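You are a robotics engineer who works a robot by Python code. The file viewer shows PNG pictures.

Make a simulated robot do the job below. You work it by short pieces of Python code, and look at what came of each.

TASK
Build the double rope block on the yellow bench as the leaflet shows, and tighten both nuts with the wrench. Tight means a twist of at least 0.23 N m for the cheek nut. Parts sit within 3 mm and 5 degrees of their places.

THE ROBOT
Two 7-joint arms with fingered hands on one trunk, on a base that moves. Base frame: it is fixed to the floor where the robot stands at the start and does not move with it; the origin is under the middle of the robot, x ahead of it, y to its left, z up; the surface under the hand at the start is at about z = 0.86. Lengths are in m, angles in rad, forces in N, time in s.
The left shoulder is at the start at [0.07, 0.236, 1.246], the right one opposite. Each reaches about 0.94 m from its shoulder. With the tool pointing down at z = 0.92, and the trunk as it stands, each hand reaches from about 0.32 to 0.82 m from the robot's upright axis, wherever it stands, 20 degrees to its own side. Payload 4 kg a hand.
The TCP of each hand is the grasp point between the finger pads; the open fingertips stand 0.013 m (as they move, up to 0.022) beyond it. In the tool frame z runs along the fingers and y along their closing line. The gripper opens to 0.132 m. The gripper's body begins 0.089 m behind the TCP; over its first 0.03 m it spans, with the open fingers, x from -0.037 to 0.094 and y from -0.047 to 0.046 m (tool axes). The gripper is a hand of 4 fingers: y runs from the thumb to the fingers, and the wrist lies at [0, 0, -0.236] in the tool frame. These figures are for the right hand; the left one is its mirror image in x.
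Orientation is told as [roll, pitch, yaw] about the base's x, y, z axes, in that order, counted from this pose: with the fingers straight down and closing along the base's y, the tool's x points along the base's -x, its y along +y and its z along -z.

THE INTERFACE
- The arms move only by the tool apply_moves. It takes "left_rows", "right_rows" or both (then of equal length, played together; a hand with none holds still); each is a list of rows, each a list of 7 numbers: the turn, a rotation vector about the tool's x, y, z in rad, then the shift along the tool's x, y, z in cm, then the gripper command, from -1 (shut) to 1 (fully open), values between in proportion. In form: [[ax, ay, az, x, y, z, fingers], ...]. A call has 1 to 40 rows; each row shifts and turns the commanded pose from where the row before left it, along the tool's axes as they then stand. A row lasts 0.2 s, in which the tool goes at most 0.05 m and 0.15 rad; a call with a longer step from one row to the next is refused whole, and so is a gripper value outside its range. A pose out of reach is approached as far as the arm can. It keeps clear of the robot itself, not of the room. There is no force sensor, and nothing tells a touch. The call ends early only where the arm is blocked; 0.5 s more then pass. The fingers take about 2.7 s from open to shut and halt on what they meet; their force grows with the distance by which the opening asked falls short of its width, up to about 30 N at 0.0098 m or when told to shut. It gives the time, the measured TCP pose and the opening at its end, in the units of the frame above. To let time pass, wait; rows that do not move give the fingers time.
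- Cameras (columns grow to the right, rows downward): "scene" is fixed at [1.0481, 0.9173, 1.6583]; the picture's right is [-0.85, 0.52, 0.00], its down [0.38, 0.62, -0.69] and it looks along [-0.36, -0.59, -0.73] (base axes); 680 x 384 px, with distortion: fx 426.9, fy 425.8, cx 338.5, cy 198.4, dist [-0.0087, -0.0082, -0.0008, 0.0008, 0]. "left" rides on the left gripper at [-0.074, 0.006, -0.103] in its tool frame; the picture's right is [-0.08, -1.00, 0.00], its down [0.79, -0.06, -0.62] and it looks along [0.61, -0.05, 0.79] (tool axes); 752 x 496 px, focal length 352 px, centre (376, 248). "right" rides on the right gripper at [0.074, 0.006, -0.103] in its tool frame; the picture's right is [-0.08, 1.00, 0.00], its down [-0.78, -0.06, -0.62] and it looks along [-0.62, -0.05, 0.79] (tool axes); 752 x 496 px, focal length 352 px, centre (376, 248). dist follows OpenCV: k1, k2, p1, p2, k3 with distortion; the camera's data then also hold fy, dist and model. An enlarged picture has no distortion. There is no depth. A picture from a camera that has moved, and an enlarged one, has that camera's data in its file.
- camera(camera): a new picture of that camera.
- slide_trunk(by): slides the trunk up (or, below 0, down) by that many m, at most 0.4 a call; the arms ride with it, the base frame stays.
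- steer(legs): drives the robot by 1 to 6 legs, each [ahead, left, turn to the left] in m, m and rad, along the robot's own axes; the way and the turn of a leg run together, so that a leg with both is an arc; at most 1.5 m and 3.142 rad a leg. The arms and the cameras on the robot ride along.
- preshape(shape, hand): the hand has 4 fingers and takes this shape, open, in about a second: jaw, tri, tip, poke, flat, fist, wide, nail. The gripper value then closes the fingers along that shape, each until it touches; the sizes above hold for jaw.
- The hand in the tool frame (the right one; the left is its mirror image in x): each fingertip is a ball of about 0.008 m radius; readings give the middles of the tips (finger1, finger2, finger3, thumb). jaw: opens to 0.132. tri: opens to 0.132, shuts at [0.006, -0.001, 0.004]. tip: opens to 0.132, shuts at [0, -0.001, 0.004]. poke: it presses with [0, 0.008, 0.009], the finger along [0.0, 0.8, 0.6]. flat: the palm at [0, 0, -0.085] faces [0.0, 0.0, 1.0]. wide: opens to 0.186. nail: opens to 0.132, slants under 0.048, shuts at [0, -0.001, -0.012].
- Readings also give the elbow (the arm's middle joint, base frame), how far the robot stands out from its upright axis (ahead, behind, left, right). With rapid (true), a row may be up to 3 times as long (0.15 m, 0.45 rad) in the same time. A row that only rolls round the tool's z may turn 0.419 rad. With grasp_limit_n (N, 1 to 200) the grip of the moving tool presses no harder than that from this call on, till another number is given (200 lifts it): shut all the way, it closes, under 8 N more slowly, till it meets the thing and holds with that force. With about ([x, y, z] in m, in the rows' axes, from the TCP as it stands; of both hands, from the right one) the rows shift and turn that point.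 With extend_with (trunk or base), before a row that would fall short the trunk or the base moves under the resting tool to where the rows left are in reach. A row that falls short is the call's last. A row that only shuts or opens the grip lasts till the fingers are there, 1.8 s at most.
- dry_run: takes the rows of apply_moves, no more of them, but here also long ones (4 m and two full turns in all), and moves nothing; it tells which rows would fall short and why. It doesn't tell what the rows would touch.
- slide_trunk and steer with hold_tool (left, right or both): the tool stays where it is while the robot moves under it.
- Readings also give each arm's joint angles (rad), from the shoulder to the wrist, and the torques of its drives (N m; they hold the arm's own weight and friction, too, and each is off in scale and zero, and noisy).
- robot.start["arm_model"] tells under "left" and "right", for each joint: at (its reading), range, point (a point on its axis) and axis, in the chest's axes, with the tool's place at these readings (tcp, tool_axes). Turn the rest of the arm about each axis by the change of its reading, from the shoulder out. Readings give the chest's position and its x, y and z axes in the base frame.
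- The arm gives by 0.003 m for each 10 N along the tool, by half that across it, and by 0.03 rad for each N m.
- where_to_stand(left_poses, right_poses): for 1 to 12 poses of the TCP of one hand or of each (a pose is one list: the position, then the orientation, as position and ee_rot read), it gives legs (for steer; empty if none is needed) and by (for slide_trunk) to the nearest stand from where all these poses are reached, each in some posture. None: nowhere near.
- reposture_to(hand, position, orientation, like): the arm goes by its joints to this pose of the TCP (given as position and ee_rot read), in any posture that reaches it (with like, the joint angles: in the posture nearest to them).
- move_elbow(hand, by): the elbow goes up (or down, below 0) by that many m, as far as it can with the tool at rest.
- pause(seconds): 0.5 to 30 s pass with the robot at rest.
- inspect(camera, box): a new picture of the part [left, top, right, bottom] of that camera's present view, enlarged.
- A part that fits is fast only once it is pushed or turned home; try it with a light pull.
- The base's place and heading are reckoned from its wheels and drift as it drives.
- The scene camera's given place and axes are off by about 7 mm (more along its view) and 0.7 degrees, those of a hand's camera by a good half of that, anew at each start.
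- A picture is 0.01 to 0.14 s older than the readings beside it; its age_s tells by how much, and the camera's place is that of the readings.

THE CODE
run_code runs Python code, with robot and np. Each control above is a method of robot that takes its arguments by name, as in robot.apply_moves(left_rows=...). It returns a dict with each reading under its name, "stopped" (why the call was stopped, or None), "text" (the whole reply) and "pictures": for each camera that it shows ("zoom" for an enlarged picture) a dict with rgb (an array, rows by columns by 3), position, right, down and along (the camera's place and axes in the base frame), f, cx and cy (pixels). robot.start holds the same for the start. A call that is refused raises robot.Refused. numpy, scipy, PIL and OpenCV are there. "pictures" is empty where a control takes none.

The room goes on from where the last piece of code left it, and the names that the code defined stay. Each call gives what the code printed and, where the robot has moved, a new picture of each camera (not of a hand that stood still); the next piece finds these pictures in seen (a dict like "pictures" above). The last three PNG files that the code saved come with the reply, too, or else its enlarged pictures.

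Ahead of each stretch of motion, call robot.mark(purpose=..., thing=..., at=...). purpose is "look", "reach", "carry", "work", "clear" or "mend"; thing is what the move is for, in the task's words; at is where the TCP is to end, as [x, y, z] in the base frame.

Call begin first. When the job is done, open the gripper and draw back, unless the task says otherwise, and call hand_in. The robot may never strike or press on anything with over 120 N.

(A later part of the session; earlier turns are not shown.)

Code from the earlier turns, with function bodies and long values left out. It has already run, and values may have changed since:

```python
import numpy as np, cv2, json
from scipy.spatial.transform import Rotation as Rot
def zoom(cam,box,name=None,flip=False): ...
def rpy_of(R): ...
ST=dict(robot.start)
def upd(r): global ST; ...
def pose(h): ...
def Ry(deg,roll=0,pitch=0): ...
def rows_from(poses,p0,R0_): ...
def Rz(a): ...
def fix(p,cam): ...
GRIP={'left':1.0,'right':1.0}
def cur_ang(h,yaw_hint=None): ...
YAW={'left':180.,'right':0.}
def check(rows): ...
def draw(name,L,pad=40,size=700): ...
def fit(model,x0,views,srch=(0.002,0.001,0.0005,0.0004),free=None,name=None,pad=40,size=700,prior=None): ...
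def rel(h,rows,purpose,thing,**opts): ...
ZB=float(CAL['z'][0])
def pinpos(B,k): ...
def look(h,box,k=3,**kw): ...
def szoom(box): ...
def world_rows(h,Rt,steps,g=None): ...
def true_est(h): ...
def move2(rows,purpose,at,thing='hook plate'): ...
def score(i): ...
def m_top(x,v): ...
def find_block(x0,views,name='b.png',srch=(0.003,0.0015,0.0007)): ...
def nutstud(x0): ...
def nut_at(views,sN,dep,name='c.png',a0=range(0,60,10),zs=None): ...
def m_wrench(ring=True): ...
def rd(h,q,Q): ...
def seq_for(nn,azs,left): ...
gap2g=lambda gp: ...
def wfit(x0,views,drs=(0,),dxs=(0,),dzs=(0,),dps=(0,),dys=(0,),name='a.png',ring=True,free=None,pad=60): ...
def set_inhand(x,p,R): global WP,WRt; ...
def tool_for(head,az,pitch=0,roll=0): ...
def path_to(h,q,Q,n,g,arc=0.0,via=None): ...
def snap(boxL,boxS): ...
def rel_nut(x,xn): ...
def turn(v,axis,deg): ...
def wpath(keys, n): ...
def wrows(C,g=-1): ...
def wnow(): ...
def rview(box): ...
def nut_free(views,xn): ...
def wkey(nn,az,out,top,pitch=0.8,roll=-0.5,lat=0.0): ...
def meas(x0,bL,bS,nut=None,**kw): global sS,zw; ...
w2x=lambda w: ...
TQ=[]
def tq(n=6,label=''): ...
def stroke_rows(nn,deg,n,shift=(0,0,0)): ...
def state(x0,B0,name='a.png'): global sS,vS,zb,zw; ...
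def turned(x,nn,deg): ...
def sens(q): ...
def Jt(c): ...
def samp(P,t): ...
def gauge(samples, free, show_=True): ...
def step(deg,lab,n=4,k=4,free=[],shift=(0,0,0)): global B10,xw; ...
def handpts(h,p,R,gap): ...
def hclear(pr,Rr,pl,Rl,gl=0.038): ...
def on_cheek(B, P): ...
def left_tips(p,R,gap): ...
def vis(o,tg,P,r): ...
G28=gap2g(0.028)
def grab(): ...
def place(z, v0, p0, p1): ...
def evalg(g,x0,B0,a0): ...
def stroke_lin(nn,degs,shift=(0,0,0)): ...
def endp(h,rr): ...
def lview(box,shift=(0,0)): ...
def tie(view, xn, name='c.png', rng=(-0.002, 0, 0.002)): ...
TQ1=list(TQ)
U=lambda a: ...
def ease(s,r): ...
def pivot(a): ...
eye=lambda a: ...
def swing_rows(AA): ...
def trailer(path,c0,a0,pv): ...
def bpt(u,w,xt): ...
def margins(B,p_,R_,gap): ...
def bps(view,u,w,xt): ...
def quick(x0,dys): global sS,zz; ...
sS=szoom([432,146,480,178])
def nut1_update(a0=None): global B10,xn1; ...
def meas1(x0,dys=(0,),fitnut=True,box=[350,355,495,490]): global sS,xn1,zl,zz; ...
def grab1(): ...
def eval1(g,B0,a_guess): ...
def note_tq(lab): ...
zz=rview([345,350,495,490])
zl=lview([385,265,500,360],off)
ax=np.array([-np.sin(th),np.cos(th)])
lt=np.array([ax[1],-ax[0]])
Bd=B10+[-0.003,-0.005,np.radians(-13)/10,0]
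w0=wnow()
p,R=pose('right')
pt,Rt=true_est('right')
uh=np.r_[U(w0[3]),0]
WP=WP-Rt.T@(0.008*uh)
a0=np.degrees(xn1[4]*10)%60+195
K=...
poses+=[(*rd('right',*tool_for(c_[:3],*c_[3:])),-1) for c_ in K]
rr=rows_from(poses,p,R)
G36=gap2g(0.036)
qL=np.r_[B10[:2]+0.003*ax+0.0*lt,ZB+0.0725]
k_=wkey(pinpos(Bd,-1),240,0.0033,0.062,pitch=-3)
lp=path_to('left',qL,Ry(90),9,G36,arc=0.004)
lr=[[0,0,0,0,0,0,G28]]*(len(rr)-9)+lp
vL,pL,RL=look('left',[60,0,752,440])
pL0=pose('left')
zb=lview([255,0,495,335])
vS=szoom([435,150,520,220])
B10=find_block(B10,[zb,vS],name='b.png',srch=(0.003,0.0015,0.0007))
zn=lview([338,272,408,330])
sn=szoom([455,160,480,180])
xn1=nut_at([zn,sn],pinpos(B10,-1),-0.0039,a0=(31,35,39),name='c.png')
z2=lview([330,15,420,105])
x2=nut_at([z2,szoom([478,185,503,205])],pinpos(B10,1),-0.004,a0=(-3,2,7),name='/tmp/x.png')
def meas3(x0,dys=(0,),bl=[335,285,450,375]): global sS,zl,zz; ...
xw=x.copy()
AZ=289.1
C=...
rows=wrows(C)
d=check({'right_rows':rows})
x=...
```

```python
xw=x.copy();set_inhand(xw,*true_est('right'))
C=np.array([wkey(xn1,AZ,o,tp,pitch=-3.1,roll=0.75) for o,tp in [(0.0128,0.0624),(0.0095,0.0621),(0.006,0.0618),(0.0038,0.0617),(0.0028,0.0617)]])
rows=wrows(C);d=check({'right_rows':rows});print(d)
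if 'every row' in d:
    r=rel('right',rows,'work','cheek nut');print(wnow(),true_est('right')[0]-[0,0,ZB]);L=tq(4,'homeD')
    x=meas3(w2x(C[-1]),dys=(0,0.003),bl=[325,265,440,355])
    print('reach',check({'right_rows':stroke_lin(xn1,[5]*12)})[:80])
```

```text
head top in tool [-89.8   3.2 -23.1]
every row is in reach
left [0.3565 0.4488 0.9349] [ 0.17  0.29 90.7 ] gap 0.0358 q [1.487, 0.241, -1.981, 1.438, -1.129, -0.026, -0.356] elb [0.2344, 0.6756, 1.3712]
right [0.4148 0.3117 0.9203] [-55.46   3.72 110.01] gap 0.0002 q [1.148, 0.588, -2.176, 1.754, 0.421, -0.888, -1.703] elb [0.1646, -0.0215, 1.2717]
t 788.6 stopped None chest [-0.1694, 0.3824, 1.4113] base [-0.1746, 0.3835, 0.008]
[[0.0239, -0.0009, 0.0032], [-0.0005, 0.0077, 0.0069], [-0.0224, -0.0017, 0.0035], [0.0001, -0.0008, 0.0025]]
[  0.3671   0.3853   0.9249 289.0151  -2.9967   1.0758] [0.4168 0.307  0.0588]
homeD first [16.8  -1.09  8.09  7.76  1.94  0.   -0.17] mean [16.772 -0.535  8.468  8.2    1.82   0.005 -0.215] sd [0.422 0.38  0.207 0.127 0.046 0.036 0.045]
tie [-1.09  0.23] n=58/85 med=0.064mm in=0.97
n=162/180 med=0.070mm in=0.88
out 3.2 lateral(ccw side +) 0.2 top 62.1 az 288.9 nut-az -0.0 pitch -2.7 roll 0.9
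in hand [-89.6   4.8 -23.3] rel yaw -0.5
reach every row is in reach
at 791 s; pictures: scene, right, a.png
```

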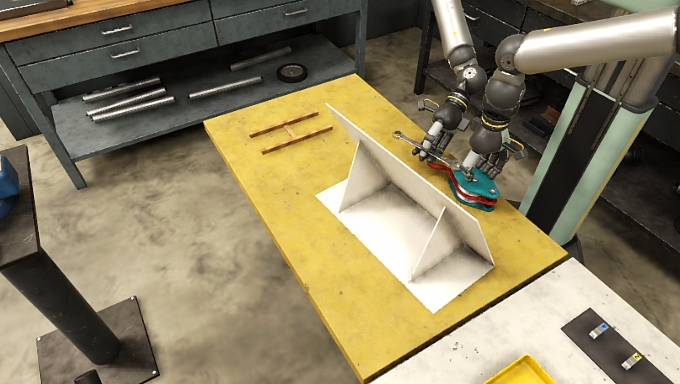

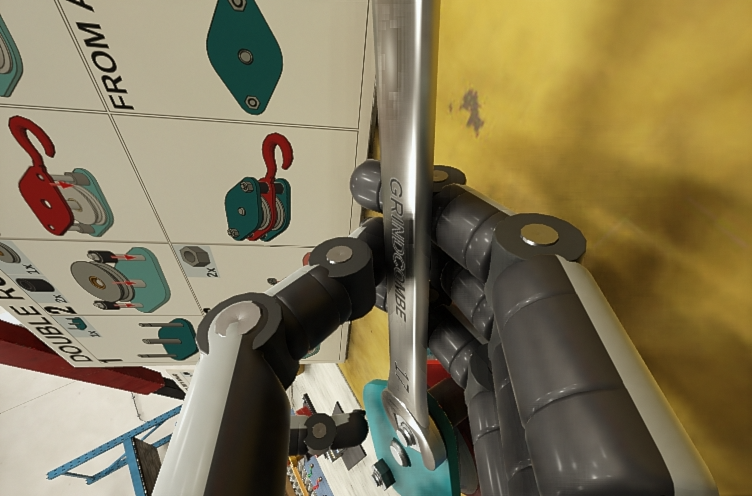

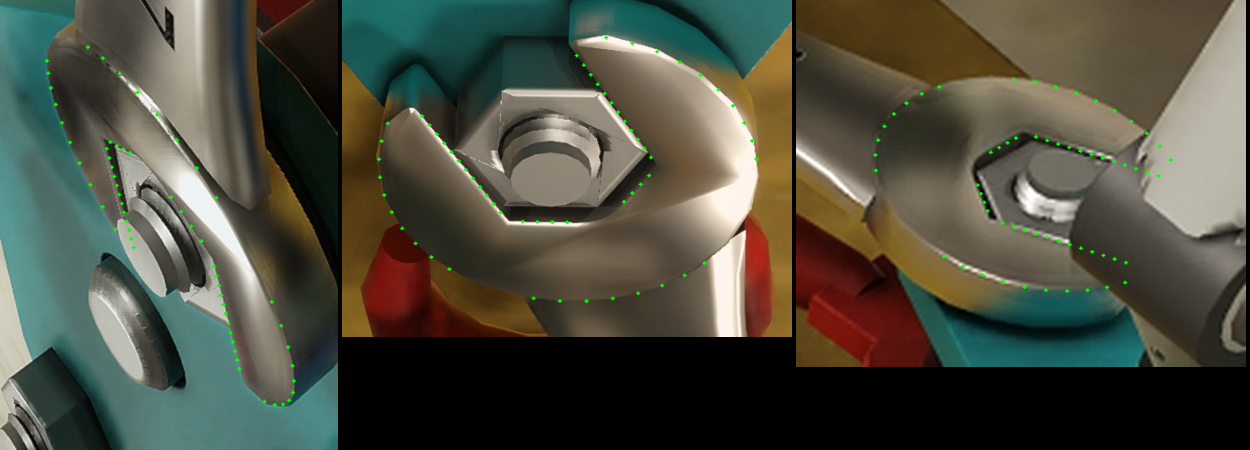

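```python
import time
xw=x.copy();LOG=[]
def track(B0):
    v=szoom([435,150,520,220]);zw=fix(zoom('left',[300,262,420,350]),'left');best=[]
    for dth,dx,dy in ((-1,0,-0.001),(-1,0.002,-0.003),(-4,-0.002,-0.001),(-7,-0.003,-0.001)):
        y,i=fit(m_top,B0+[dx,dy,np.radians(dth)/10,0],[v],free=[0,1,2],srch=(0.003,0.0015,0.0007));best.append((score(i),y,i))
    _,y,i=max(best,key=lambda a:a[0]);LOG.append((ST['t'],y,v,zw,pose('left'),ST['right_fingertips']));print('t',ST['t'],'block',np.round(y[:2]*1000,1),round(float(np.degrees(y[2]*10)),1),i,'thumb',ST['right_fingertips'][3]);return y
def quiet(rows,at):
    robot.mark(purpose='work',thing='cheek nut',at=[round(float(a),4) for a in at]);r=upd(robot.apply_moves(**rows))
    if r.get('stopped') or 'short' in r['text']: print(r['text'])
    return r
def rec(lab): TQ.append((lab,np.array(ST['right_joint angles']),np.array([ST['right_joint torques']]),None,None))
ptl,Rtl=true_est('left');pl,Rl=pose('left');dzl=ZB+0.056-ptl[2]
sr=stroke_lin(xn1,[2,4,4,4,4]);lr=world_rows('left',Rl,[[0,0,dzl*f] for f in (0.3,0.3,0.25,0.15)],G36)+[[0,0,0,0,0,0,G36]]*len(sr);rr=[[0,0,0,0,0,0,-1.0]]*4+sr
rows={'left_rows':[[float(a) for a in w] for w in lr],'right_rows':rr}
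assert 'every row' in check(rows)
quiet(rows,endp('right',rr));rec('D0');Bp=B10.copy();Bc=track(Bp);tot=18;locked=np.degrees((Bp[2]-Bc[2])*10)>3.5
k=0
while not locked and tot<50:
    k+=1;sr=stroke_lin(pinpos(Bc,-1),[4,4,4]);quiet({'right_rows':sr},endp('right',sr));rec('D%d'%k);tot+=12
    Bp=Bc;Bc=track(Bp);locked=np.degrees((Bp[2]-Bc[2])*10)>2.5
print('locked',locked,'hand turned',tot)
if locked:
    piv=Bc[:2]+0.02*U(np.degrees(Bc[2]*10)+90);sr=stroke_lin(piv,[2.2,2.2,2.2]);quiet({'right_rows':sr},endp('right',sr));rec('Pa');ft0=ST['right_fingertips']
    upd(robot.pause(seconds=0.5));rec('Pb');print(ft0,ST['right_fingertips'])
pl,Rl=pose('left');r=rel('left',world_rows('left',Rl,[[0,0,0.0175*f] for f in (0.4,0.4,0.2)],G36),'clear','block')
Bc=track(Bc+[-0.002,0,np.radians(-3)/10,0]);tq(3,'Dend')
_=gauge(TQ,['home','8','16','homeC','homeD'])
```

```text
t 792.9 block [361.7 441.2] 3.6 n=122/152 med=0.133mm in=0.60 thumb [0.0001, -0.004, 0.0026]
t 794.2 block [362.1 440.4] 1.9 n=116/152 med=0.134mm in=0.65 thumb [0.0001, -0.0051, 0.0038]
t 795.7 block [361.3 438. ] -4.5 n=114/152 med=0.149mm in=0.60 thumb [0.0001, -0.0051, 0.0038]
locked True hand turned 42
[[0.023, 0.0038, 0.0054], [-0.0003, 0.0069, 0.0076], [-0.0229, 0.0022, 0.0043], [-0.0002, -0.0058, 0.0038]] [[0.023, 0.0038, 0.0054], [-0.0003, 0.0069, 0.0076], [-0.0226, 0.0038, 0.0039], [-0.0006, -0.0041, 0.0037]]
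left [0.3552 0.4493 0.9349] [ 0.11  0.17 90.81] gap 0.0355 q [1.484, 0.243, -1.977, 1.436, -1.131, -0.03, -0.358] elb [0.2336, 0.6781, 1.3689]
right [0.3305 0.3001 0.9196] [-55.12   3.61  61.36] gap 0.0002 q [1.002, 0.232, -2.152, 1.662, 0.761, -1.864, -1.518] elb [0.1778, 0.0966, 1.2116]
t 798.8 stopped None chest [-0.1696, 0.3843, 1.4131] base [-0.1746, 0.3835, 0.008]
[[-0.0226, 0.026, 0.0058], [-0.0005, 0.0257, 0.0055], [0.0227, 0.0257, 0.0059], [0.0009, -0.0262, 0.0025]]
t 798.8 block [358.7 435.5] -13.0 n=100/152 med=0.130mm in=0.61 thumb [-0.0003, -0.0033, 0.0033]
Dend first [14.48 -4.56  7.79  8.46  0.68 -0.31 -0.21] mean [14.587 -3.743  7.527  8.44   0.827 -0.243 -0.16 ] sd [0.234 0.361 0.304 0.226 0.037 0.049 0.05 ]
masses [3.82 1.45 0.35 1.12 0.08 0.08] chi2 162.3 n 189
home F tang 0.09+-0.15 radial -0.77 up 0.19 -> T 0.01
8 F tang 0.15+-0.14 radial -0.09 up -0.34 -> T 0.01
16 F tang 0.20+-0.14 radial 0.09 up -0.22 -> T 0.02
24 F tang 0.61+-0.38 radial -1.02 up -0.24 -> T 0.05
36 F tang 1.25+-0.39 radial 1.07 up 0.00 -> T 0.11
36b F tang 0.75+-0.39 radial 0.01 up -0.36 -> T 0.07
46 F tang -0.50+-0.45 radial -0.39 up 0.07 -> T -0.04
61 F tang 0.41+-0.50 radial 0.09 up 0.38 -> T 0.04
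65 F tang 0.52+-0.50 radial -0.98 up -0.44 -> T 0.05
B9 F tang 1.57+-0.38 radial -0.88 up -0.11 -> T 0.14
B31a F tang 0.79+-0.54 radial -0.53 up 0.18 -> T 0.07
B31b F tang 1.07+-0.54 radial -0.91 up 0.29 -> T 0.09
B55a F tang 4.47+-0.59 radial 2.67 up 0.62 -> T 0.39
B55b F tang 3.95+-0.59 radial 2.05 up 0.69 -> T 0.35
B-unl F tang -0.32+-0.45 radial -1.32 up -0.08 -> T -0.03
homeC F tang 0.09+-0.15 radial -1.04 up 0.11 -> T 0.01
C20a F tang 1.10+-0.54 radial -0.69 up -0.33 -> T 0.10
C20b F tang 0.54+-0.54 radial -0.24 up -0.01 -> T 0.05
C42a F tang 1.66+-0.57 radial -0.90 up -0.29 -> T 0.15
C42b F tang 1.26+-0.57 radial -0.34 up -0.09 -> T 0.11
homeD F tang 0.08+-0.15 radial -0.56 up 0.27 -> T 0.01
D0 F tang 2.37+-0.57 radial -0.51 up -0.05 -> T 0.21
D1 F tang 2.76+-0.54 radial 0.75 up 0.36 -> T 0.24
D2 F tang 3.27+-0.53 radial 1.68 up 0.16 -> T 0.29
Pa F tang 2.11+-0.54 radial 1.76 up -0.60 -> T 0.19
Pb F tang 2.09+-0.54 radial 1.29 up -0.03 -> T 0.18
Dend F tang 0.59+-0.39 radial -0.20 up -0.11 -> T 0.05
at 800 s; pictures: scene, right, 2945_zoom.png, 2949_zoom.png, 2950_zoom.png
```

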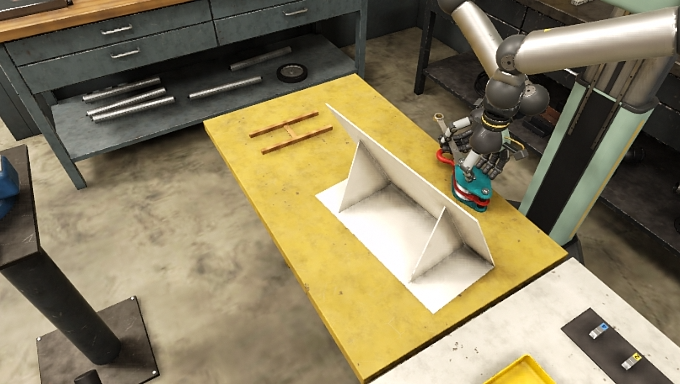

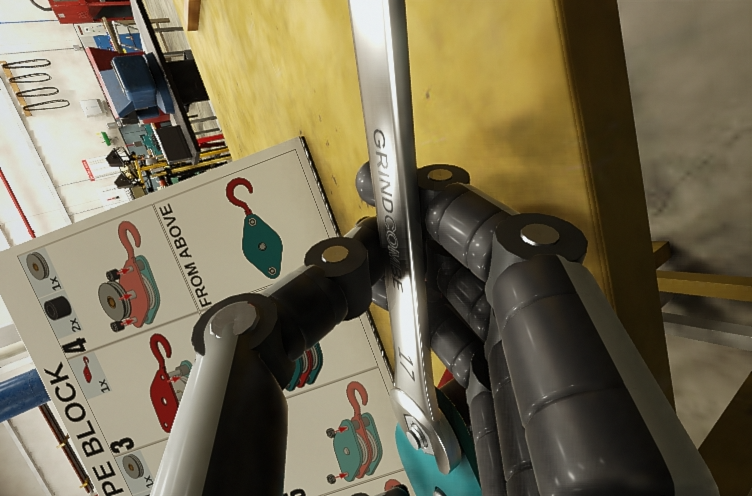

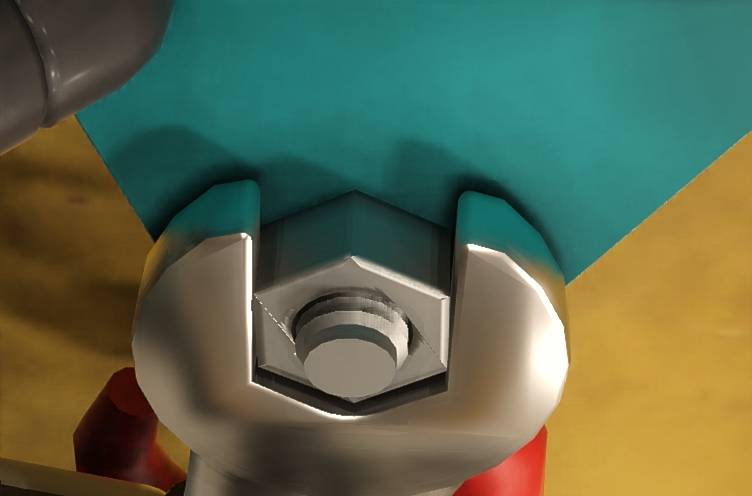

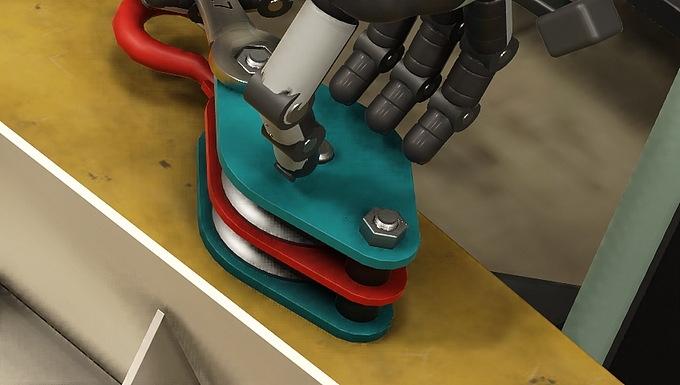

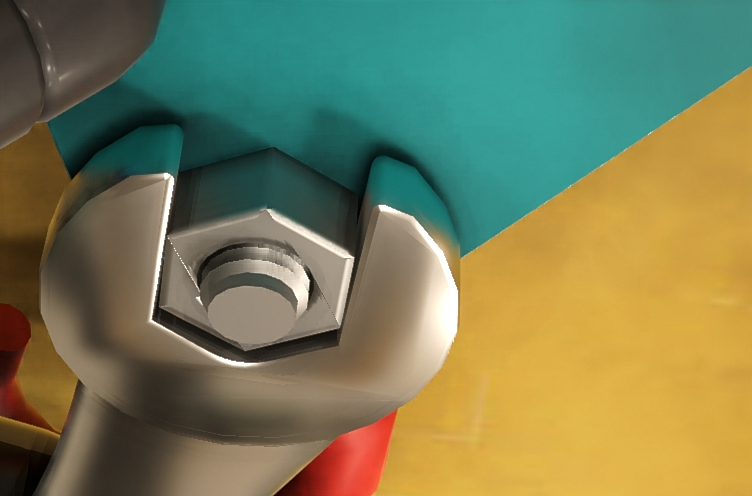

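```python
import inspect as _i
print(xn1,xw,B10)
for l in LOG:
    print([type(a) for a in l], l[2]['rgb'].shape,l[3]['rgb'].shape)
from PIL import Image
ims=[Image.fromarray(l[3]['rgb']) for l in LOG]
w,h=ims[0].size
M=Image.new('RGB',(2*w,2*h))
for k,im in enumerate(ims): M.paste(im,((k%2)*w,(k//2)*h))
M.save('a.png')
```

```text
[ 0.3642  0.3872  0.9268 -0.004   0.0591] [ 0.3662  0.3846  0.9236  0.5042 -0.0048  0.0015] [0.3595 0.4429 0.0084 0.    ]
[<class 'float'>, <class 'numpy.ndarray'>, <class 'dict'>, <class 'dict'>, <class 'tuple'>, <class 'list'>] (385, 680, 3) (496, 752, 3)
[<class 'float'>, <class 'numpy.ndarray'>, <class 'dict'>, <class 'dict'>, <class 'tuple'>, <class 'list'>] (385, 680, 3) (496, 752, 3)
[<class 'float'>, <class 'numpy.ndarray'>, <class 'dict'>, <class 'dict'>, <class 'tuple'>, <class 'list'>] (385, 680, 3) (496, 752, 3)
[<class 'float'>, <class 'numpy.ndarray'>, <class 'dict'>, <class 'dict'>, <class 'tuple'>, <class 'list'>] (385, 680, 3) (496, 752, 3)
at 800 s; pictures: a.png
```

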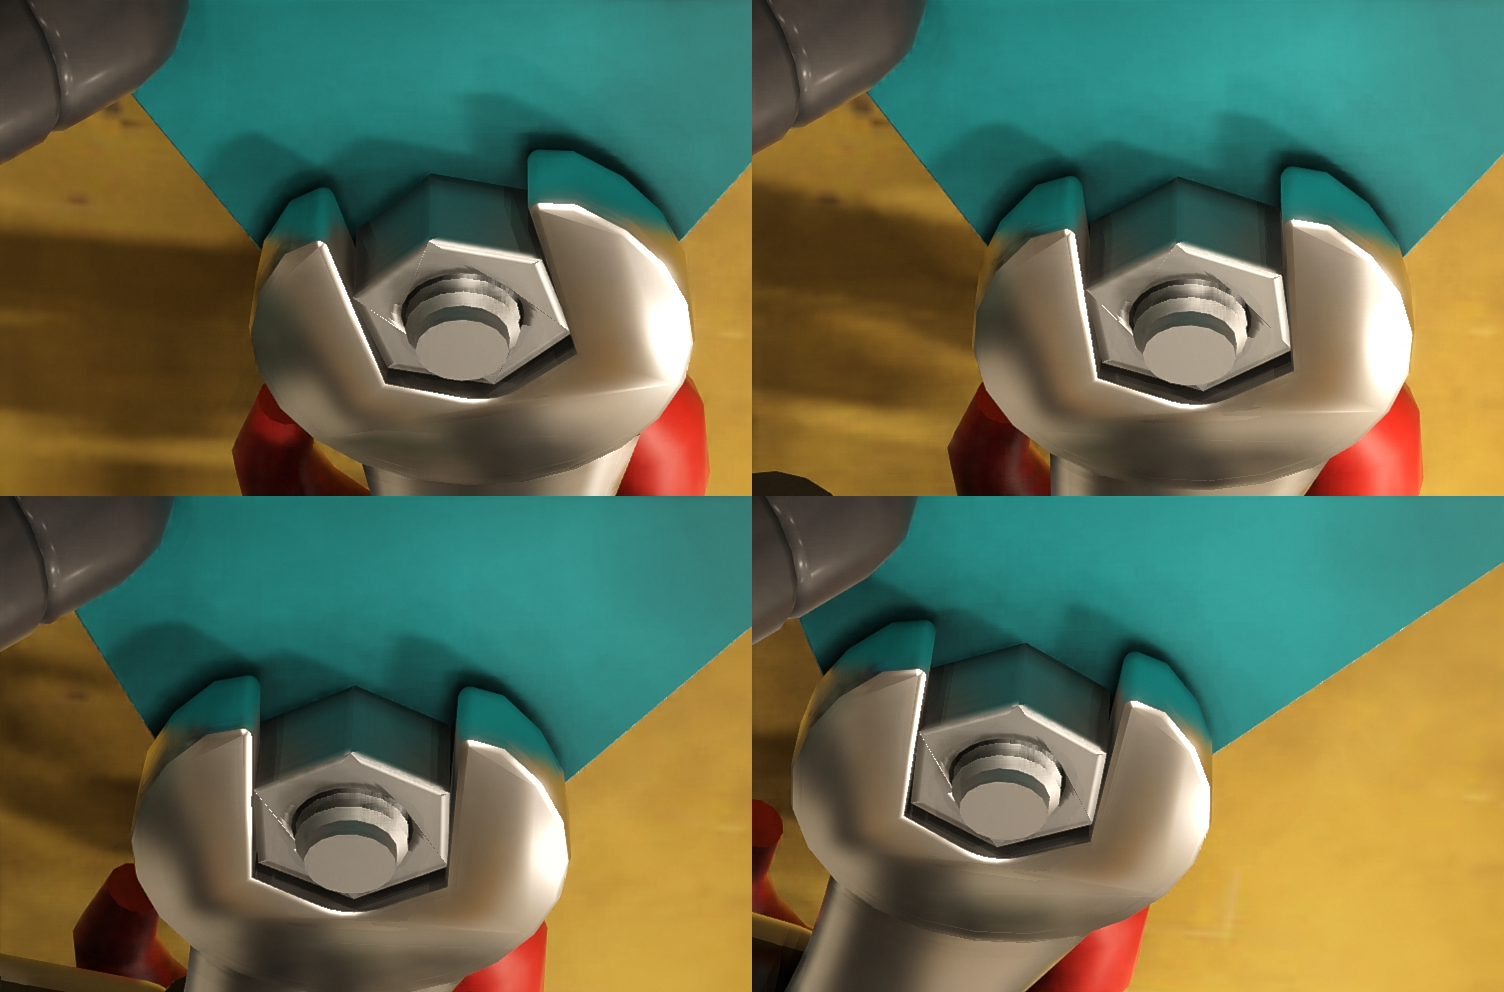

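```python
res=[]
for k,l in enumerate(LOG):
    z=place(l[3],vL,pL0,l[4])
    B=l[1];s=pinpos(B,-1)
    best=[]
    def wrap(x0):
        m=nutstud([x0[0],x0[1],x0[2]+x0[3],x0[3],x0[4]]);return lambda x,v:m([x[0],x[1],x[2]+x[3],x[3],x[4]],v)
    for dx in (-0.002,0,0.002):
      for dy in (-0.002,0,0.002):
        for a in range(0,60,15):
            x0=np.array([s[0]+dx,s[1]+dy,xn1[2],xn1[3],np.radians(a)/10])
            try:
                x,i=fit(wrap(x0),x0,[z],free=[0,1,4],srch=(0.001,0.0005,0.00025));best.append((score(i),x,i))
            except Exception as e: pass
    _,x,i=max(best,key=lambda a:a[0])
    res.append((z,x,wrap(x)(x,z)[0]))
    print(k,'nut',np.round(x[:2]*1000,1),'pin',np.round(s*1000,1),'ang %.1f'%(np.degrees(x[4]*10)%60),'theta %.1f'%np.degrees(B[2]*10),'rel %.1f'%((np.degrees(x[4]*10)-np.degrees(B[2]*10))%60),i)
draw('a.png',[(z,P) for z,x,P in res],80,380)
```

```text
0 nut [363.4 385.6] pin [365.3 385.2] ang 22.3 theta 3.6 rel 18.7 n=77/85 med=0.051mm in=0.96
1 nut [361.9 384.4] pin [363.9 384.3] ang 11.9 theta 1.9 rel 10.0 n=72/80 med=0.044mm in=0.99
2 nut [354.4 382.1] pin [356.9 382. ] ang 4.0 theta -4.5 rel 8.5 n=73/80 med=0.051mm in=0.97
3 nut [345.1 381.6] pin [346.  380.9] ang 56.3 theta -13.0 rel 9.3 n=76/80 med=0.049mm in=0.96
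at 800 s; pictures: a.png
```

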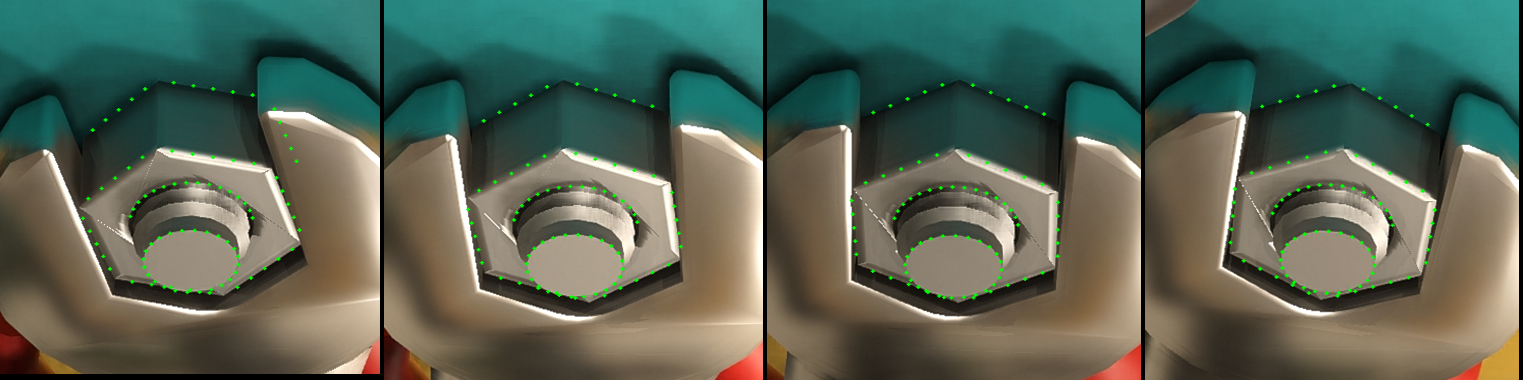

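```python
for k,s in enumerate(TQ): print(k,s[0],len(s[2]),np.round(s[2].mean(0),2))
print('---')
for k,s in enumerate(TQ1): print(k,s[0],len(s[2]),np.round(s[2].mean(0),2))
```

```text
0 home 7 [19.85 -2.58  9.5   6.95  1.61 -0.47 -0.18]
1 8 5 [18.98 -2.54  9.2   7.43  1.25 -0.62 -0.18]
2 16 5 [18.11 -3.03  9.04  8.32  1.12 -0.72 -0.19]
3 24 5 [17.56 -4.37  8.71  9.51  1.06 -0.46 -0.17]
4 36 5 [16.03 -4.96  7.75 10.2   0.77 -0.83 -0.18]
5 36b 5 [16.18 -5.54  7.83 10.01  0.83 -0.65 -0.16]
6 46 3 [16.33 -6.98  7.61 10.18  0.83 -0.75 -0.19]
7 61 3 [15.68 -9.7   6.24 11.07  0.62 -0.83 -0.18]
8 65 5 [ 15.44 -10.68   5.97  10.96   0.58  -0.55  -0.19]
9 B9 7 [18.45 -3.49  8.95  8.35  1.14 -0.45 -0.18]
10 B31a 1 [16.57 -5.79  7.92 10.17  0.94 -0.7  -0.22]
11 B31b 1 [17.08 -6.07  7.98 10.51  0.89 -0.61 -0.09]
12 B55a 1 [ 13.1  -11.47   5.85  11.38   0.69  -0.98  -0.1 ]
13 B55b 1 [ 13.82 -11.06   5.84  11.68   0.61  -0.93  -0.14]
14 B-unl 4 [15.85 -6.4   7.72 10.59  0.72 -0.65 -0.15]
15 homeC 5 [16.8  -1.98  8.66  8.39  1.28 -0.45 -0.17]
16 C20a 1 [15.04 -3.6   7.43  9.79  0.81 -0.42 -0.16]
17 C20b 1 [15.08 -3.1   7.8   9.72  0.86 -0.58 -0.2 ]
18 C42a 1 [14.   -6.7   6.72 10.64  0.53 -0.38 -0.14]
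19 C42b 1 [13.77 -6.29  7.18 10.59  0.66 -0.54 -0.14]
20 homeD 5 [16.78 -0.65  8.39  8.11  1.84  0.   -0.21]
21 D0 1 [15.22 -1.96  7.01  9.25  1.19 -0.08 -0.21]
22 D1 1 [13.81 -2.09  6.96  9.28  1.16 -0.39 -0.19]
23 D2 1 [13.46 -3.15  6.63  9.49  0.95 -0.59 -0.23]
24 Pa 1 [13.19 -3.24  6.47  9.03  0.74 -0.61 -0.17]
25 Pb 1 [13.9  -3.88  6.86  9.07  0.75 -0.56 -0.23]
26 Dend 4 [14.56 -3.95  7.59  8.44  0.79 -0.26 -0.17]
---
0 home 7 [19.85 -2.58  9.5   6.95  1.61 -0.47 -0.18]
1 8 5 [18.98 -2.54  9.2   7.43  1.25 -0.62 -0.18]
2 16 5 [18.11 -3.03  9.04  8.32  1.12 -0.72 -0.19]
3 24 5 [17.56 -4.37  8.71  9.51  1.06 -0.46 -0.17]
4 36 5 [16.03 -4.96  7.75 10.2   0.77 -0.83 -0.18]
5 36b 5 [16.18 -5.54  7.83 10.01  0.83 -0.65 -0.16]
6 46 3 [16.33 -6.98  7.61 10.18  0.83 -0.75 -0.19]
7 61 3 [15.68 -9.7   6.24 11.07  0.62 -0.83 -0.18]
8 65 5 [ 15.44 -10.68   5.97  10.96   0.58  -0.55  -0.19]
at 800 s; pictures: none, as the robot has not moved
```

```python
x=gauge(TQ,['home','8','16','homeC','homeD'])
print()
x=gauge(TQ,['home','homeC','homeD'])
```

```text
masses [3.82 1.45 0.35 1.12 0.08 0.08] chi2 162.3 n 189
home F tang 0.09+-0.15 radial -0.77 up 0.19 -> T 0.01
8 F tang 0.15+-0.14 radial -0.09 up -0.34 -> T 0.01
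16 F tang 0.20+-0.14 radial 0.09 up -0.22 -> T 0.02
24 F tang 0.61+-0.38 radial -1.02 up -0.24 -> T 0.05
36 F tang 1.25+-0.39 radial 1.07 up 0.00 -> T 0.11
36b F tang 0.75+-0.39 radial 0.01 up -0.36 -> T 0.07
46 F tang -0.50+-0.45 radial -0.39 up 0.07 -> T -0.04
61 F tang 0.41+-0.50 radial 0.09 up 0.38 -> T 0.04
65 F tang 0.52+-0.50 radial -0.98 up -0.44 -> T 0.05
B9 F tang 1.57+-0.38 radial -0.88 up -0.11 -> T 0.14
B31a F tang 0.79+-0.54 radial -0.53 up 0.18 -> T 0.07
B31b F tang 1.07+-0.54 radial -0.91 up 0.29 -> T 0.09
B55a F tang 4.47+-0.59 radial 2.67 up 0.62 -> T 0.39
B55b F tang 3.95+-0.59 radial 2.05 up 0.69 -> T 0.35
B-unl F tang -0.32+-0.45 radial -1.32 up -0.08 -> T -0.03
homeC F tang 0.09+-0.15 radial -1.04 up 0.11 -> T 0.01
C20a F tang 1.10+-0.54 radial -0.69 up -0.33 -> T 0.10
C20b F tang 0.54+-0.54 radial -0.24 up -0.01 -> T 0.05
C42a F tang 1.66+-0.57 radial -0.90 up -0.29 -> T 0.15
C42b F tang 1.26+-0.57 radial -0.34 up -0.09 -> T 0.11
homeD F tang 0.08+-0.15 radial -0.56 up 0.27 -> T 0.01
D0 F tang 2.37+-0.57 radial -0.51 up -0.05 -> T 0.21
D1 F tang 2.76+-0.54 radial 0.75 up 0.36 -> T 0.24
D2 F tang 3.27+-0.53 radial 1.68 up 0.16 -> T 0.29
Pa F tang 2.11+-0.54 radial 1.76 up -0.60 -> T 0.19
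Pb F tang 2.09+-0.54 radial 1.29 up -0.03 -> T 0.18
Dend F tang 0.59+-0.39 radial -0.20 up -0.11 -> T 0.05

masses [3.71 1.47 0.3  1.16 0.11 0.07] chi2 155.5 n 189
home F tang 0.12+-0.15 radial -0.88 up -0.01 -> T 0.01
8 F tang 0.95+-0.46 radial -0.06 up -0.10 -> T 0.08
16 F tang 1.24+-0.44 radial 0.22 up 0.13 -> T 0.11
24 F tang 1.16+-0.43 radial -1.00 up -0.20 -> T 0.10
36 F tang 1.80+-0.45 radial 1.12 up 0.02 -> T 0.16
36b F tang 1.31+-0.45 radial 0.06 up -0.34 -> T 0.11
46 F tang 0.06+-0.49 radial -0.33 up 0.07 -> T 0.01
61 F tang 1.00+-0.55 radial 0.20 up 0.35 -> T 0.09
65 F tang 1.11+-0.55 radial -0.85 up -0.49 -> T 0.10
B9 F tang 2.13+-0.44 radial -0.89 up -0.04 -> T 0.19
B31a F tang 1.34+-0.58 radial -0.48 up 0.20 -> T 0.12
B31b F tang 1.62+-0.58 radial -0.87 up 0.31 -> T 0.14
B55a F tang 5.06+-0.63 radial 2.78 up 0.60 -> T 0.45
B55b F tang 4.53+-0.63 radial 2.17 up 0.67 -> T 0.40
B-unl F tang 0.26+-0.50 radial -1.24 up -0.06 -> T 0.02
homeC F tang 0.12+-0.15 radial -1.15 up -0.04 -> T 0.01
C20a F tang 1.64+-0.58 radial -0.66 up -0.34 -> T 0.14
C20b F tang 1.08+-0.58 radial -0.22 up -0.02 -> T 0.10
C42a F tang 2.21+-0.61 radial -0.84 up -0.33 -> T 0.19
C42b F tang 1.82+-0.61 radial -0.27 up -0.13 -> T 0.16
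homeD F tang 0.10+-0.15 radial -0.67 up 0.07 -> T 0.01
D0 F tang 2.93+-0.61 radial -0.53 up -0.01 -> T 0.26
D1 F tang 3.31+-0.58 radial 0.75 up 0.37 -> T 0.29
D2 F tang 3.82+-0.57 radial 1.69 up 0.15 -> T 0.34
Pa F tang 2.65+-0.58 radial 1.77 up -0.62 -> T 0.23
Pb F tang 2.64+-0.58 radial 1.30 up -0.06 -> T 0.23
Dend F tang 1.14+-0.45 radial -0.18 up -0.14 -> T 0.10
at 800 s; pictures: none, as the robot has not moved
```

```python
for l in LOG: print(round(l[0],1),np.round(l[4][0],4),np.round(np.array(l[5])[:,2]-ZB,4) if np.array(l[5]).ndim==2 else l[5])
print(pose('left')[0],np.round(np.array(ST['left_fingertips'])-[0,0,ZB],4))
print(np.round(np.array(ST['right_fingertips'])-[0,0,ZB],4))
for s in TQ[9:]:
    pt,Rt=s[4];print(s[0],np.round(pt-[0,0,ZB],4),np.round(np.degrees(rpy_of(Rt)),1))
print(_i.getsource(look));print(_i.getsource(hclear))
im=robot.camera(camera='scene')['pictures']['scene']['rgb']
z=robot.inspect(camera='scene',box=[390,80,560,200])['pictures']['zoom']['rgb'];Image.fromarray(z).save('a.png')
Image.fromarray(robot.camera(camera='left')['pictures']['left']['rgb']).save('b.png')
Image.fromarray(robot.camera(camera='right')['pictures']['right']['rgb']).save('c.png')
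```

```text
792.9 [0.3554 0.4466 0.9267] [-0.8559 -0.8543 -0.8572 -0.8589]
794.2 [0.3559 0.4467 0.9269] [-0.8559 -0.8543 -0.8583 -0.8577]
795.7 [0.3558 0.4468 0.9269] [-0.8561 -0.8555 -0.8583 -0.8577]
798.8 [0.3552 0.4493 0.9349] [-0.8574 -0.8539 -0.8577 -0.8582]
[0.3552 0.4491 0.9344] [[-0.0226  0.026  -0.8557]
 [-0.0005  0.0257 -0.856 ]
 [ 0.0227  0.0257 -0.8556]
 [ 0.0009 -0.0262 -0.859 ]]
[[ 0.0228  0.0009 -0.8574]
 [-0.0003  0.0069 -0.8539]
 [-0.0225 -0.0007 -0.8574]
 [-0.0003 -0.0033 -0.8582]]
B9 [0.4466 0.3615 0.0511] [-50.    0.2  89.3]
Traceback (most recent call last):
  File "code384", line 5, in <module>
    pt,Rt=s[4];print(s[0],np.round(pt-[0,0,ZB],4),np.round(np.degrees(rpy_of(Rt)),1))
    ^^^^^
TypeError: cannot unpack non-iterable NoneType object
at 800 s; pictures: none, as the robot has not moved
```

```python
import linecache
Image.fromarray(robot.inspect(camera='scene',box=[390,80,560,220])['pictures']['zoom']['rgb']).save('a.png')
Image.fromarray(robot.camera(camera='left')['pictures']['left']['rgb']).save('b.png')
Image.fromarray(robot.camera(camera='right')['pictures']['right']['rgb']).save('c.png')
```

```text
at 800 s; pictures: a.png, b.png, c.png
```

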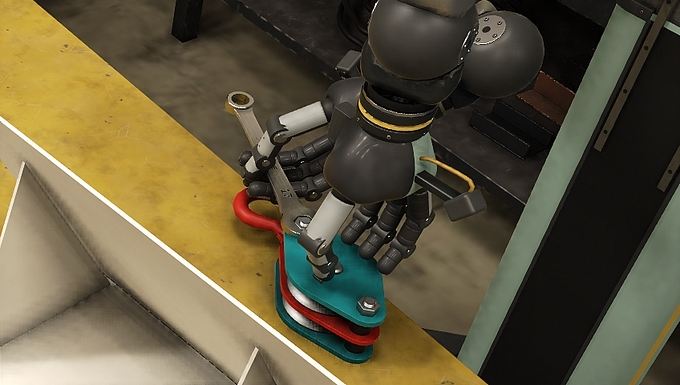

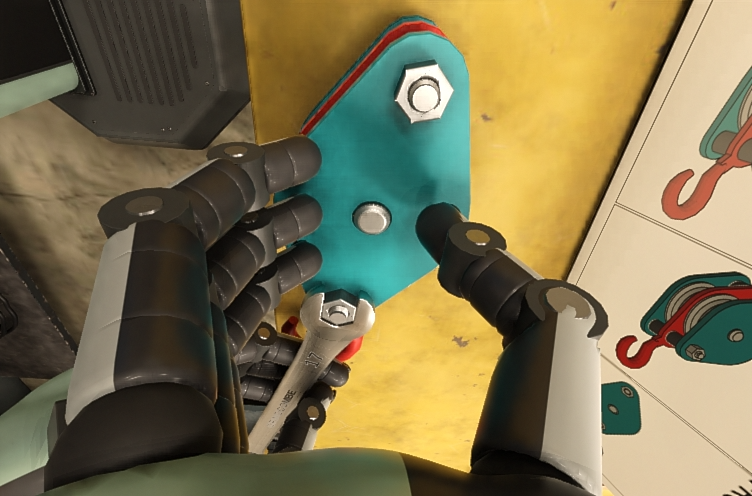

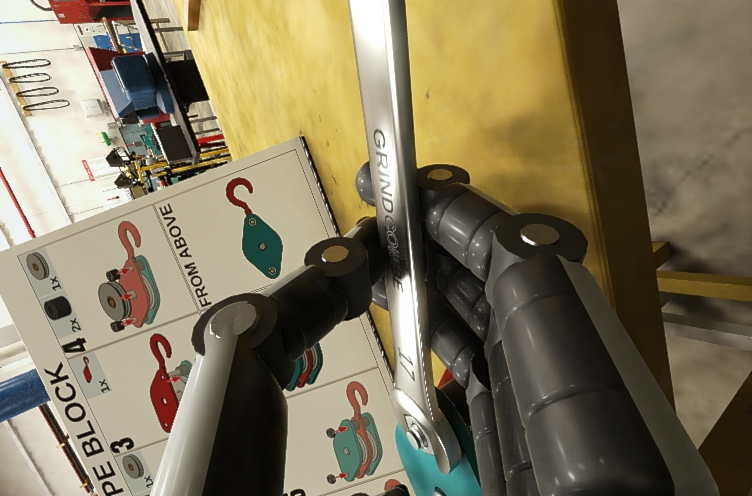

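```python
vL,pL,RL=look('left',[60,0,752,440]);pL0=pose('left');print('left offset',np.round((pL-true_est('left')[0])*1000,2),np.degrees(rpy_of(RL)),np.degrees(rpy_of(true_est('left')[1])))
zb=lview([255,0,495,335]);vS=szoom([435,150,520,220])
B10=find_block(Bc,[zb,vS],name='b.png',srch=(0.003,0.0015,0.0007))
Bl=find_block(B10,[zb],name=None);Bs=find_block(B10,[vS],name=None)
zn=lview([300,282,376,340]);sn=szoom([452,150,480,172])
xn1=nut_at([zn,sn],pinpos(B10,-1),-0.0039,a0=(52,56,60),name='c.png');print('nut 1 rel',(np.degrees(xn1[4]*10-B10[2]*10))%60)
z2=lview([380,45,470,135]);x2=nut_at([z2,szoom([472,182,499,202])],pinpos(B10,1),-0.004,a0=(39,43,47),name='/tmp/x.png');print('nut 2 rel',(np.degrees(x2[4]*10-B10[2]*10))%60)
```

```text
located n=788 med=0.14mm d= [-2.05 -0.38  0.94  1.28 -0.54 -0.49] sd [0.12 0.06 0.13 0.27 0.36 0.25]
tcp [0.3566 0.4451 0.9351] [ 0.07  0.17 90.22]
left offset [-1.93  0.12  0.65] [ 0.0657  0.1705 90.2163] [ 0.1146  0.1719 90.2343]
block [358.7 435.6] -13.2 n=226/304 med=0.184mm in=0.51
block [358.7 435.6] -13.3 n=119/152 med=0.180mm in=0.51
block [358.7 435.5] -13.1 n=108/152 med=0.181mm in=0.57
nut [345.6 381.2] top over stud top -4.08 ang 55.1 n=127/160 med=0.072mm in=0.88
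nut 1 rel 8.335522177613228
nut [371.7 490.2] top over stud top -4.01 ang 44.1 n=150/160 med=0.048mm in=0.97
nut 2 rel 57.28740747456217
at 800 s; pictures: b.png, c.png, x.png
```

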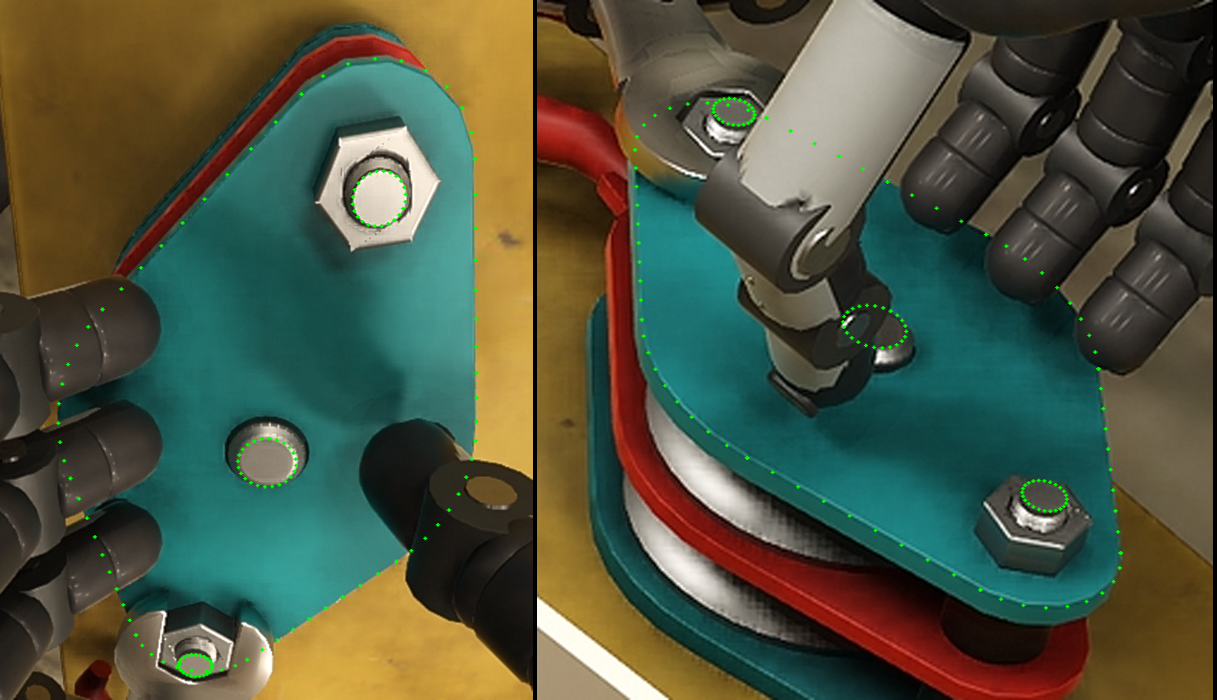

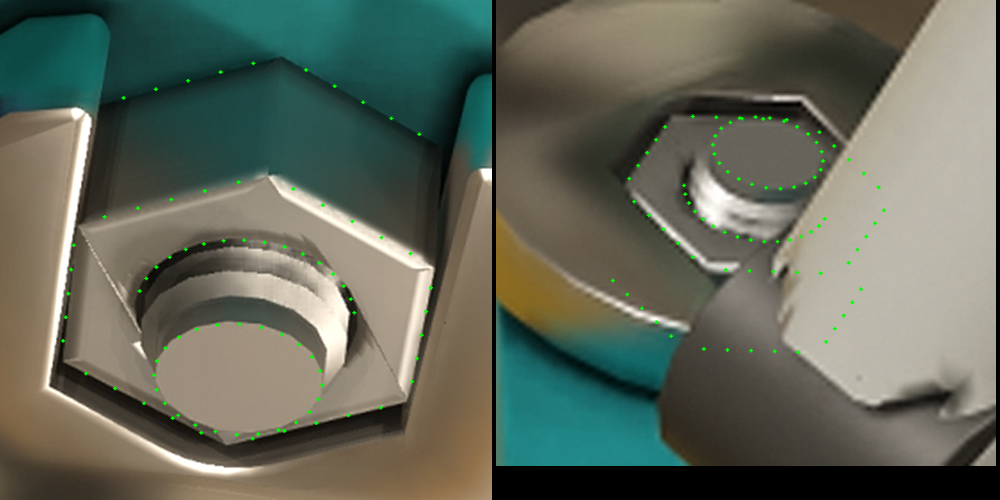

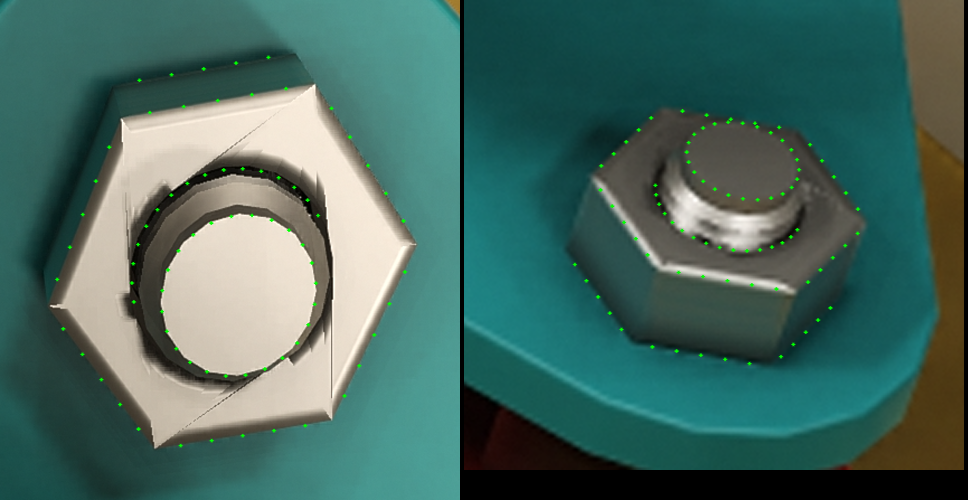

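```python
offL=pL-true_est('left')[0]
th=np.degrees(B10[2]*10);phi=45.0
cA=np.r_[U(th+phi),0];lA=np.r_[U(th+phi+90),0]
qF=np.r_[B10[:2],ZB+0.0548]-0.00065*cA+0.0126*lA;QF=Ry(th+phi+90)
def tipsL(p,R,gap): return [p+R@np.array(t) for t in ([-0.023,gap/2+0.008,0.005],[0,gap/2+0.008,0.005],[0.023,gap/2+0.008,0.005],[0,-gap/2-0.010,0.004])]
for gap in (0.110,0.0955,0.090):
    print(gap,np.round(np.array([on_cheek(B10,t) for t in tipsL(qF,QF,gap)])*1000,1).tolist(),hclear(*true_est('right'),qF,QF,gap))
def fork_rows(n1=8,n2=3):
    pt,Rt=true_est('left');p,R=pose('left');q=qF-offL;rv=Rot.from_matrix(QF@Rt.T).as_rotvec();poses=[]
    for k in range(1,n1+n2+1):
        s=min(1,k/n1);f=s*s*(3-2*s);c=pt+(q-pt)*f
        zk=np.interp(k,[0,2,n1-1,n1,n1+1,n1+2,n1+3],[pt[2],pt[2]+0.003,pt[2]+0.002,pt[2]-0.002,pt[2]-0.009,q[2]+0.003,q[2]]);c[2]=zk
        poses.append((*rd('left',c,Rot.from_rotvec(rv*f).as_matrix()@Rt),gap2g(0.036+(0.110-0.036)*min(1,k/(n1-1)))))
    return rows_from(poses,p,R)
rowsF=fork_rows();print(check({'left_rows':rowsF}));print(np.round(rowsF,3))
def turnL(c,degs,g,shift=(0,0,0)):
    pt,Rt=true_est('left');p,R=pose('left');c=np.r_[c[:2],0];cs=np.cumsum(degs)
    return rows_from([(*rd('left',c+Rz(np.radians(a))@(pt-c)+np.array(shift)*(k+1)/len(cs),Rz(np.radians(a))@Rt),g) for k,a in enumerate(cs)],p,R)
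print(check({'left_rows':rowsF+[[0,0,-0.075,0,0,0,0.4]]*5}))
print(ST['left_joint angles'],ST['left_elbow'])
c3=np.r_[B10[:2],0]
for a in (10,20): print(a,hclear(*true_est('right'),c3+Rz(np.radians(a))@(qF-c3),Rz(np.radians(a))@QF,0.11))
t0=time.time();x,i=fit(m_top,B10,[zb],free=[0,1,2],srch=(0.003,0.0015,0.0007));print(time.time()-t0)
```

```text
0.11 [[-30.1, 72.9, 79.0, 103.4], [-21.7, 64.9, 57.5, 106.8], [-14.9, 64.5, 37.8, 114.8], [-14.9, 65.6, 36.6, 36.6]] (-1, 57, 31)
0.0955 [[-23.9, 66.7, 77.1, 96.1], [-14.8, 57.8, 54.9, 99.8], [-8.0, 57.4, 33.7, 108.3], [-8.0, 58.5, 32.2, 32.2]] (2, 57, 31)
0.09 [[-21.6, 64.4, 76.5, 93.4], [-12.2, 55.1, 54.1, 97.1], [-5.4, 54.6, 32.4, 105.9], [-5.4, 55.8, 30.8, 30.8]] (4, 57, 31)
every row is in reach
[[ 0.    -0.    -0.024 -0.003  0.022 -0.15  -0.294]
 [ 0.    -0.    -0.062 -0.011  0.058 -0.15  -0.134]
 [ 0.    -0.    -0.088 -0.021  0.08   0.02   0.026]
 [ 0.001 -0.    -0.101 -0.032  0.089  0.02   0.186]
 [ 0.001 -0.    -0.101 -0.041  0.086  0.02   0.346]
 [ 0.    -0.    -0.088 -0.043  0.071  0.02   0.506]
 [ 0.    -0.    -0.062 -0.035  0.047  0.02   0.667]
 [ 0.    -0.    -0.024 -0.014  0.017  0.4    0.667]
 [ 0.     0.     0.    -0.    -0.     0.7    0.667]
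 [ 0.     0.     0.    -0.    -0.     0.678  0.667]
 [ 0.     0.     0.    -0.    -0.     0.3    0.667]]
every row is in reach
[1.482, 0.243, -1.977, 1.436, -1.131, -0.03, -0.358] [0.2331, 0.6751, 1.3691]
10 (-5, 57, 19)
20 (-8, 57, 7)
0.27300548553466797
at 800 s; pictures: scene
```

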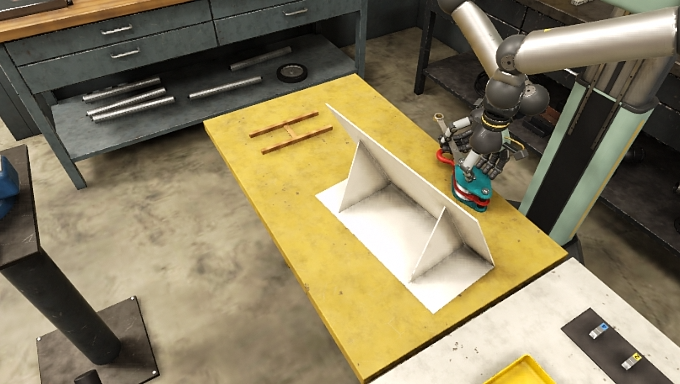

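```python
x0=w2x(wkey(xn1,245,0.001,0.0615,pitch=-2.5,roll=0.7))
x=meas3(x0,dys=(0,0.002),bl=[280,280,390,380])
zl2=lview([230,280,390,460]);sS2=szoom([420,105,485,170])
xw=wfit(x,[zl,zl2,sS2,zz],drs=(0,),dps=(-1,0,1),name='b.png');rel_nut(xw,xn1)
pt,Rt=true_est('right');print(pt-[0,0,ZB],np.degrees(rpy_of(Rt)),np.round(Rt.T@(xw[:3]-pt)*1000,1))
```

```text
tie [-0.37 -0.82] n=61/85 med=0.075mm in=0.93
n=153/180 med=0.052mm in=0.92
out 3.3 lateral(ccw side +) 0.1 top 61.8 az 248.2 nut-az 1.9 pitch -2.3 roll 0.7
in hand [-77.1   9.  -28.5] rel yaw 7.4
197.2 [345.27 377.9   61.78] [248.17  -2.5    0.64] n=239/384 med=0.060mm in=0.85
169.9 [345.23 377.89  61.76] [247.71  -3.14   0.57] n=223/384 med=0.085mm in=0.80
160.5 [345.24 377.82  61.83] [248.27  -1.31   0.63] n=233/384 med=0.096mm in=0.73
out 3.3 lateral(ccw side +) 0.1 top 61.8 az 248.2 nut-az 1.9 pitch -2.5 roll 0.6
[0.3323 0.2963 0.0577] [-55.1185   3.6096  60.7843] [-77.2   9.  -28.5]
at 800 s; pictures: a.png
```

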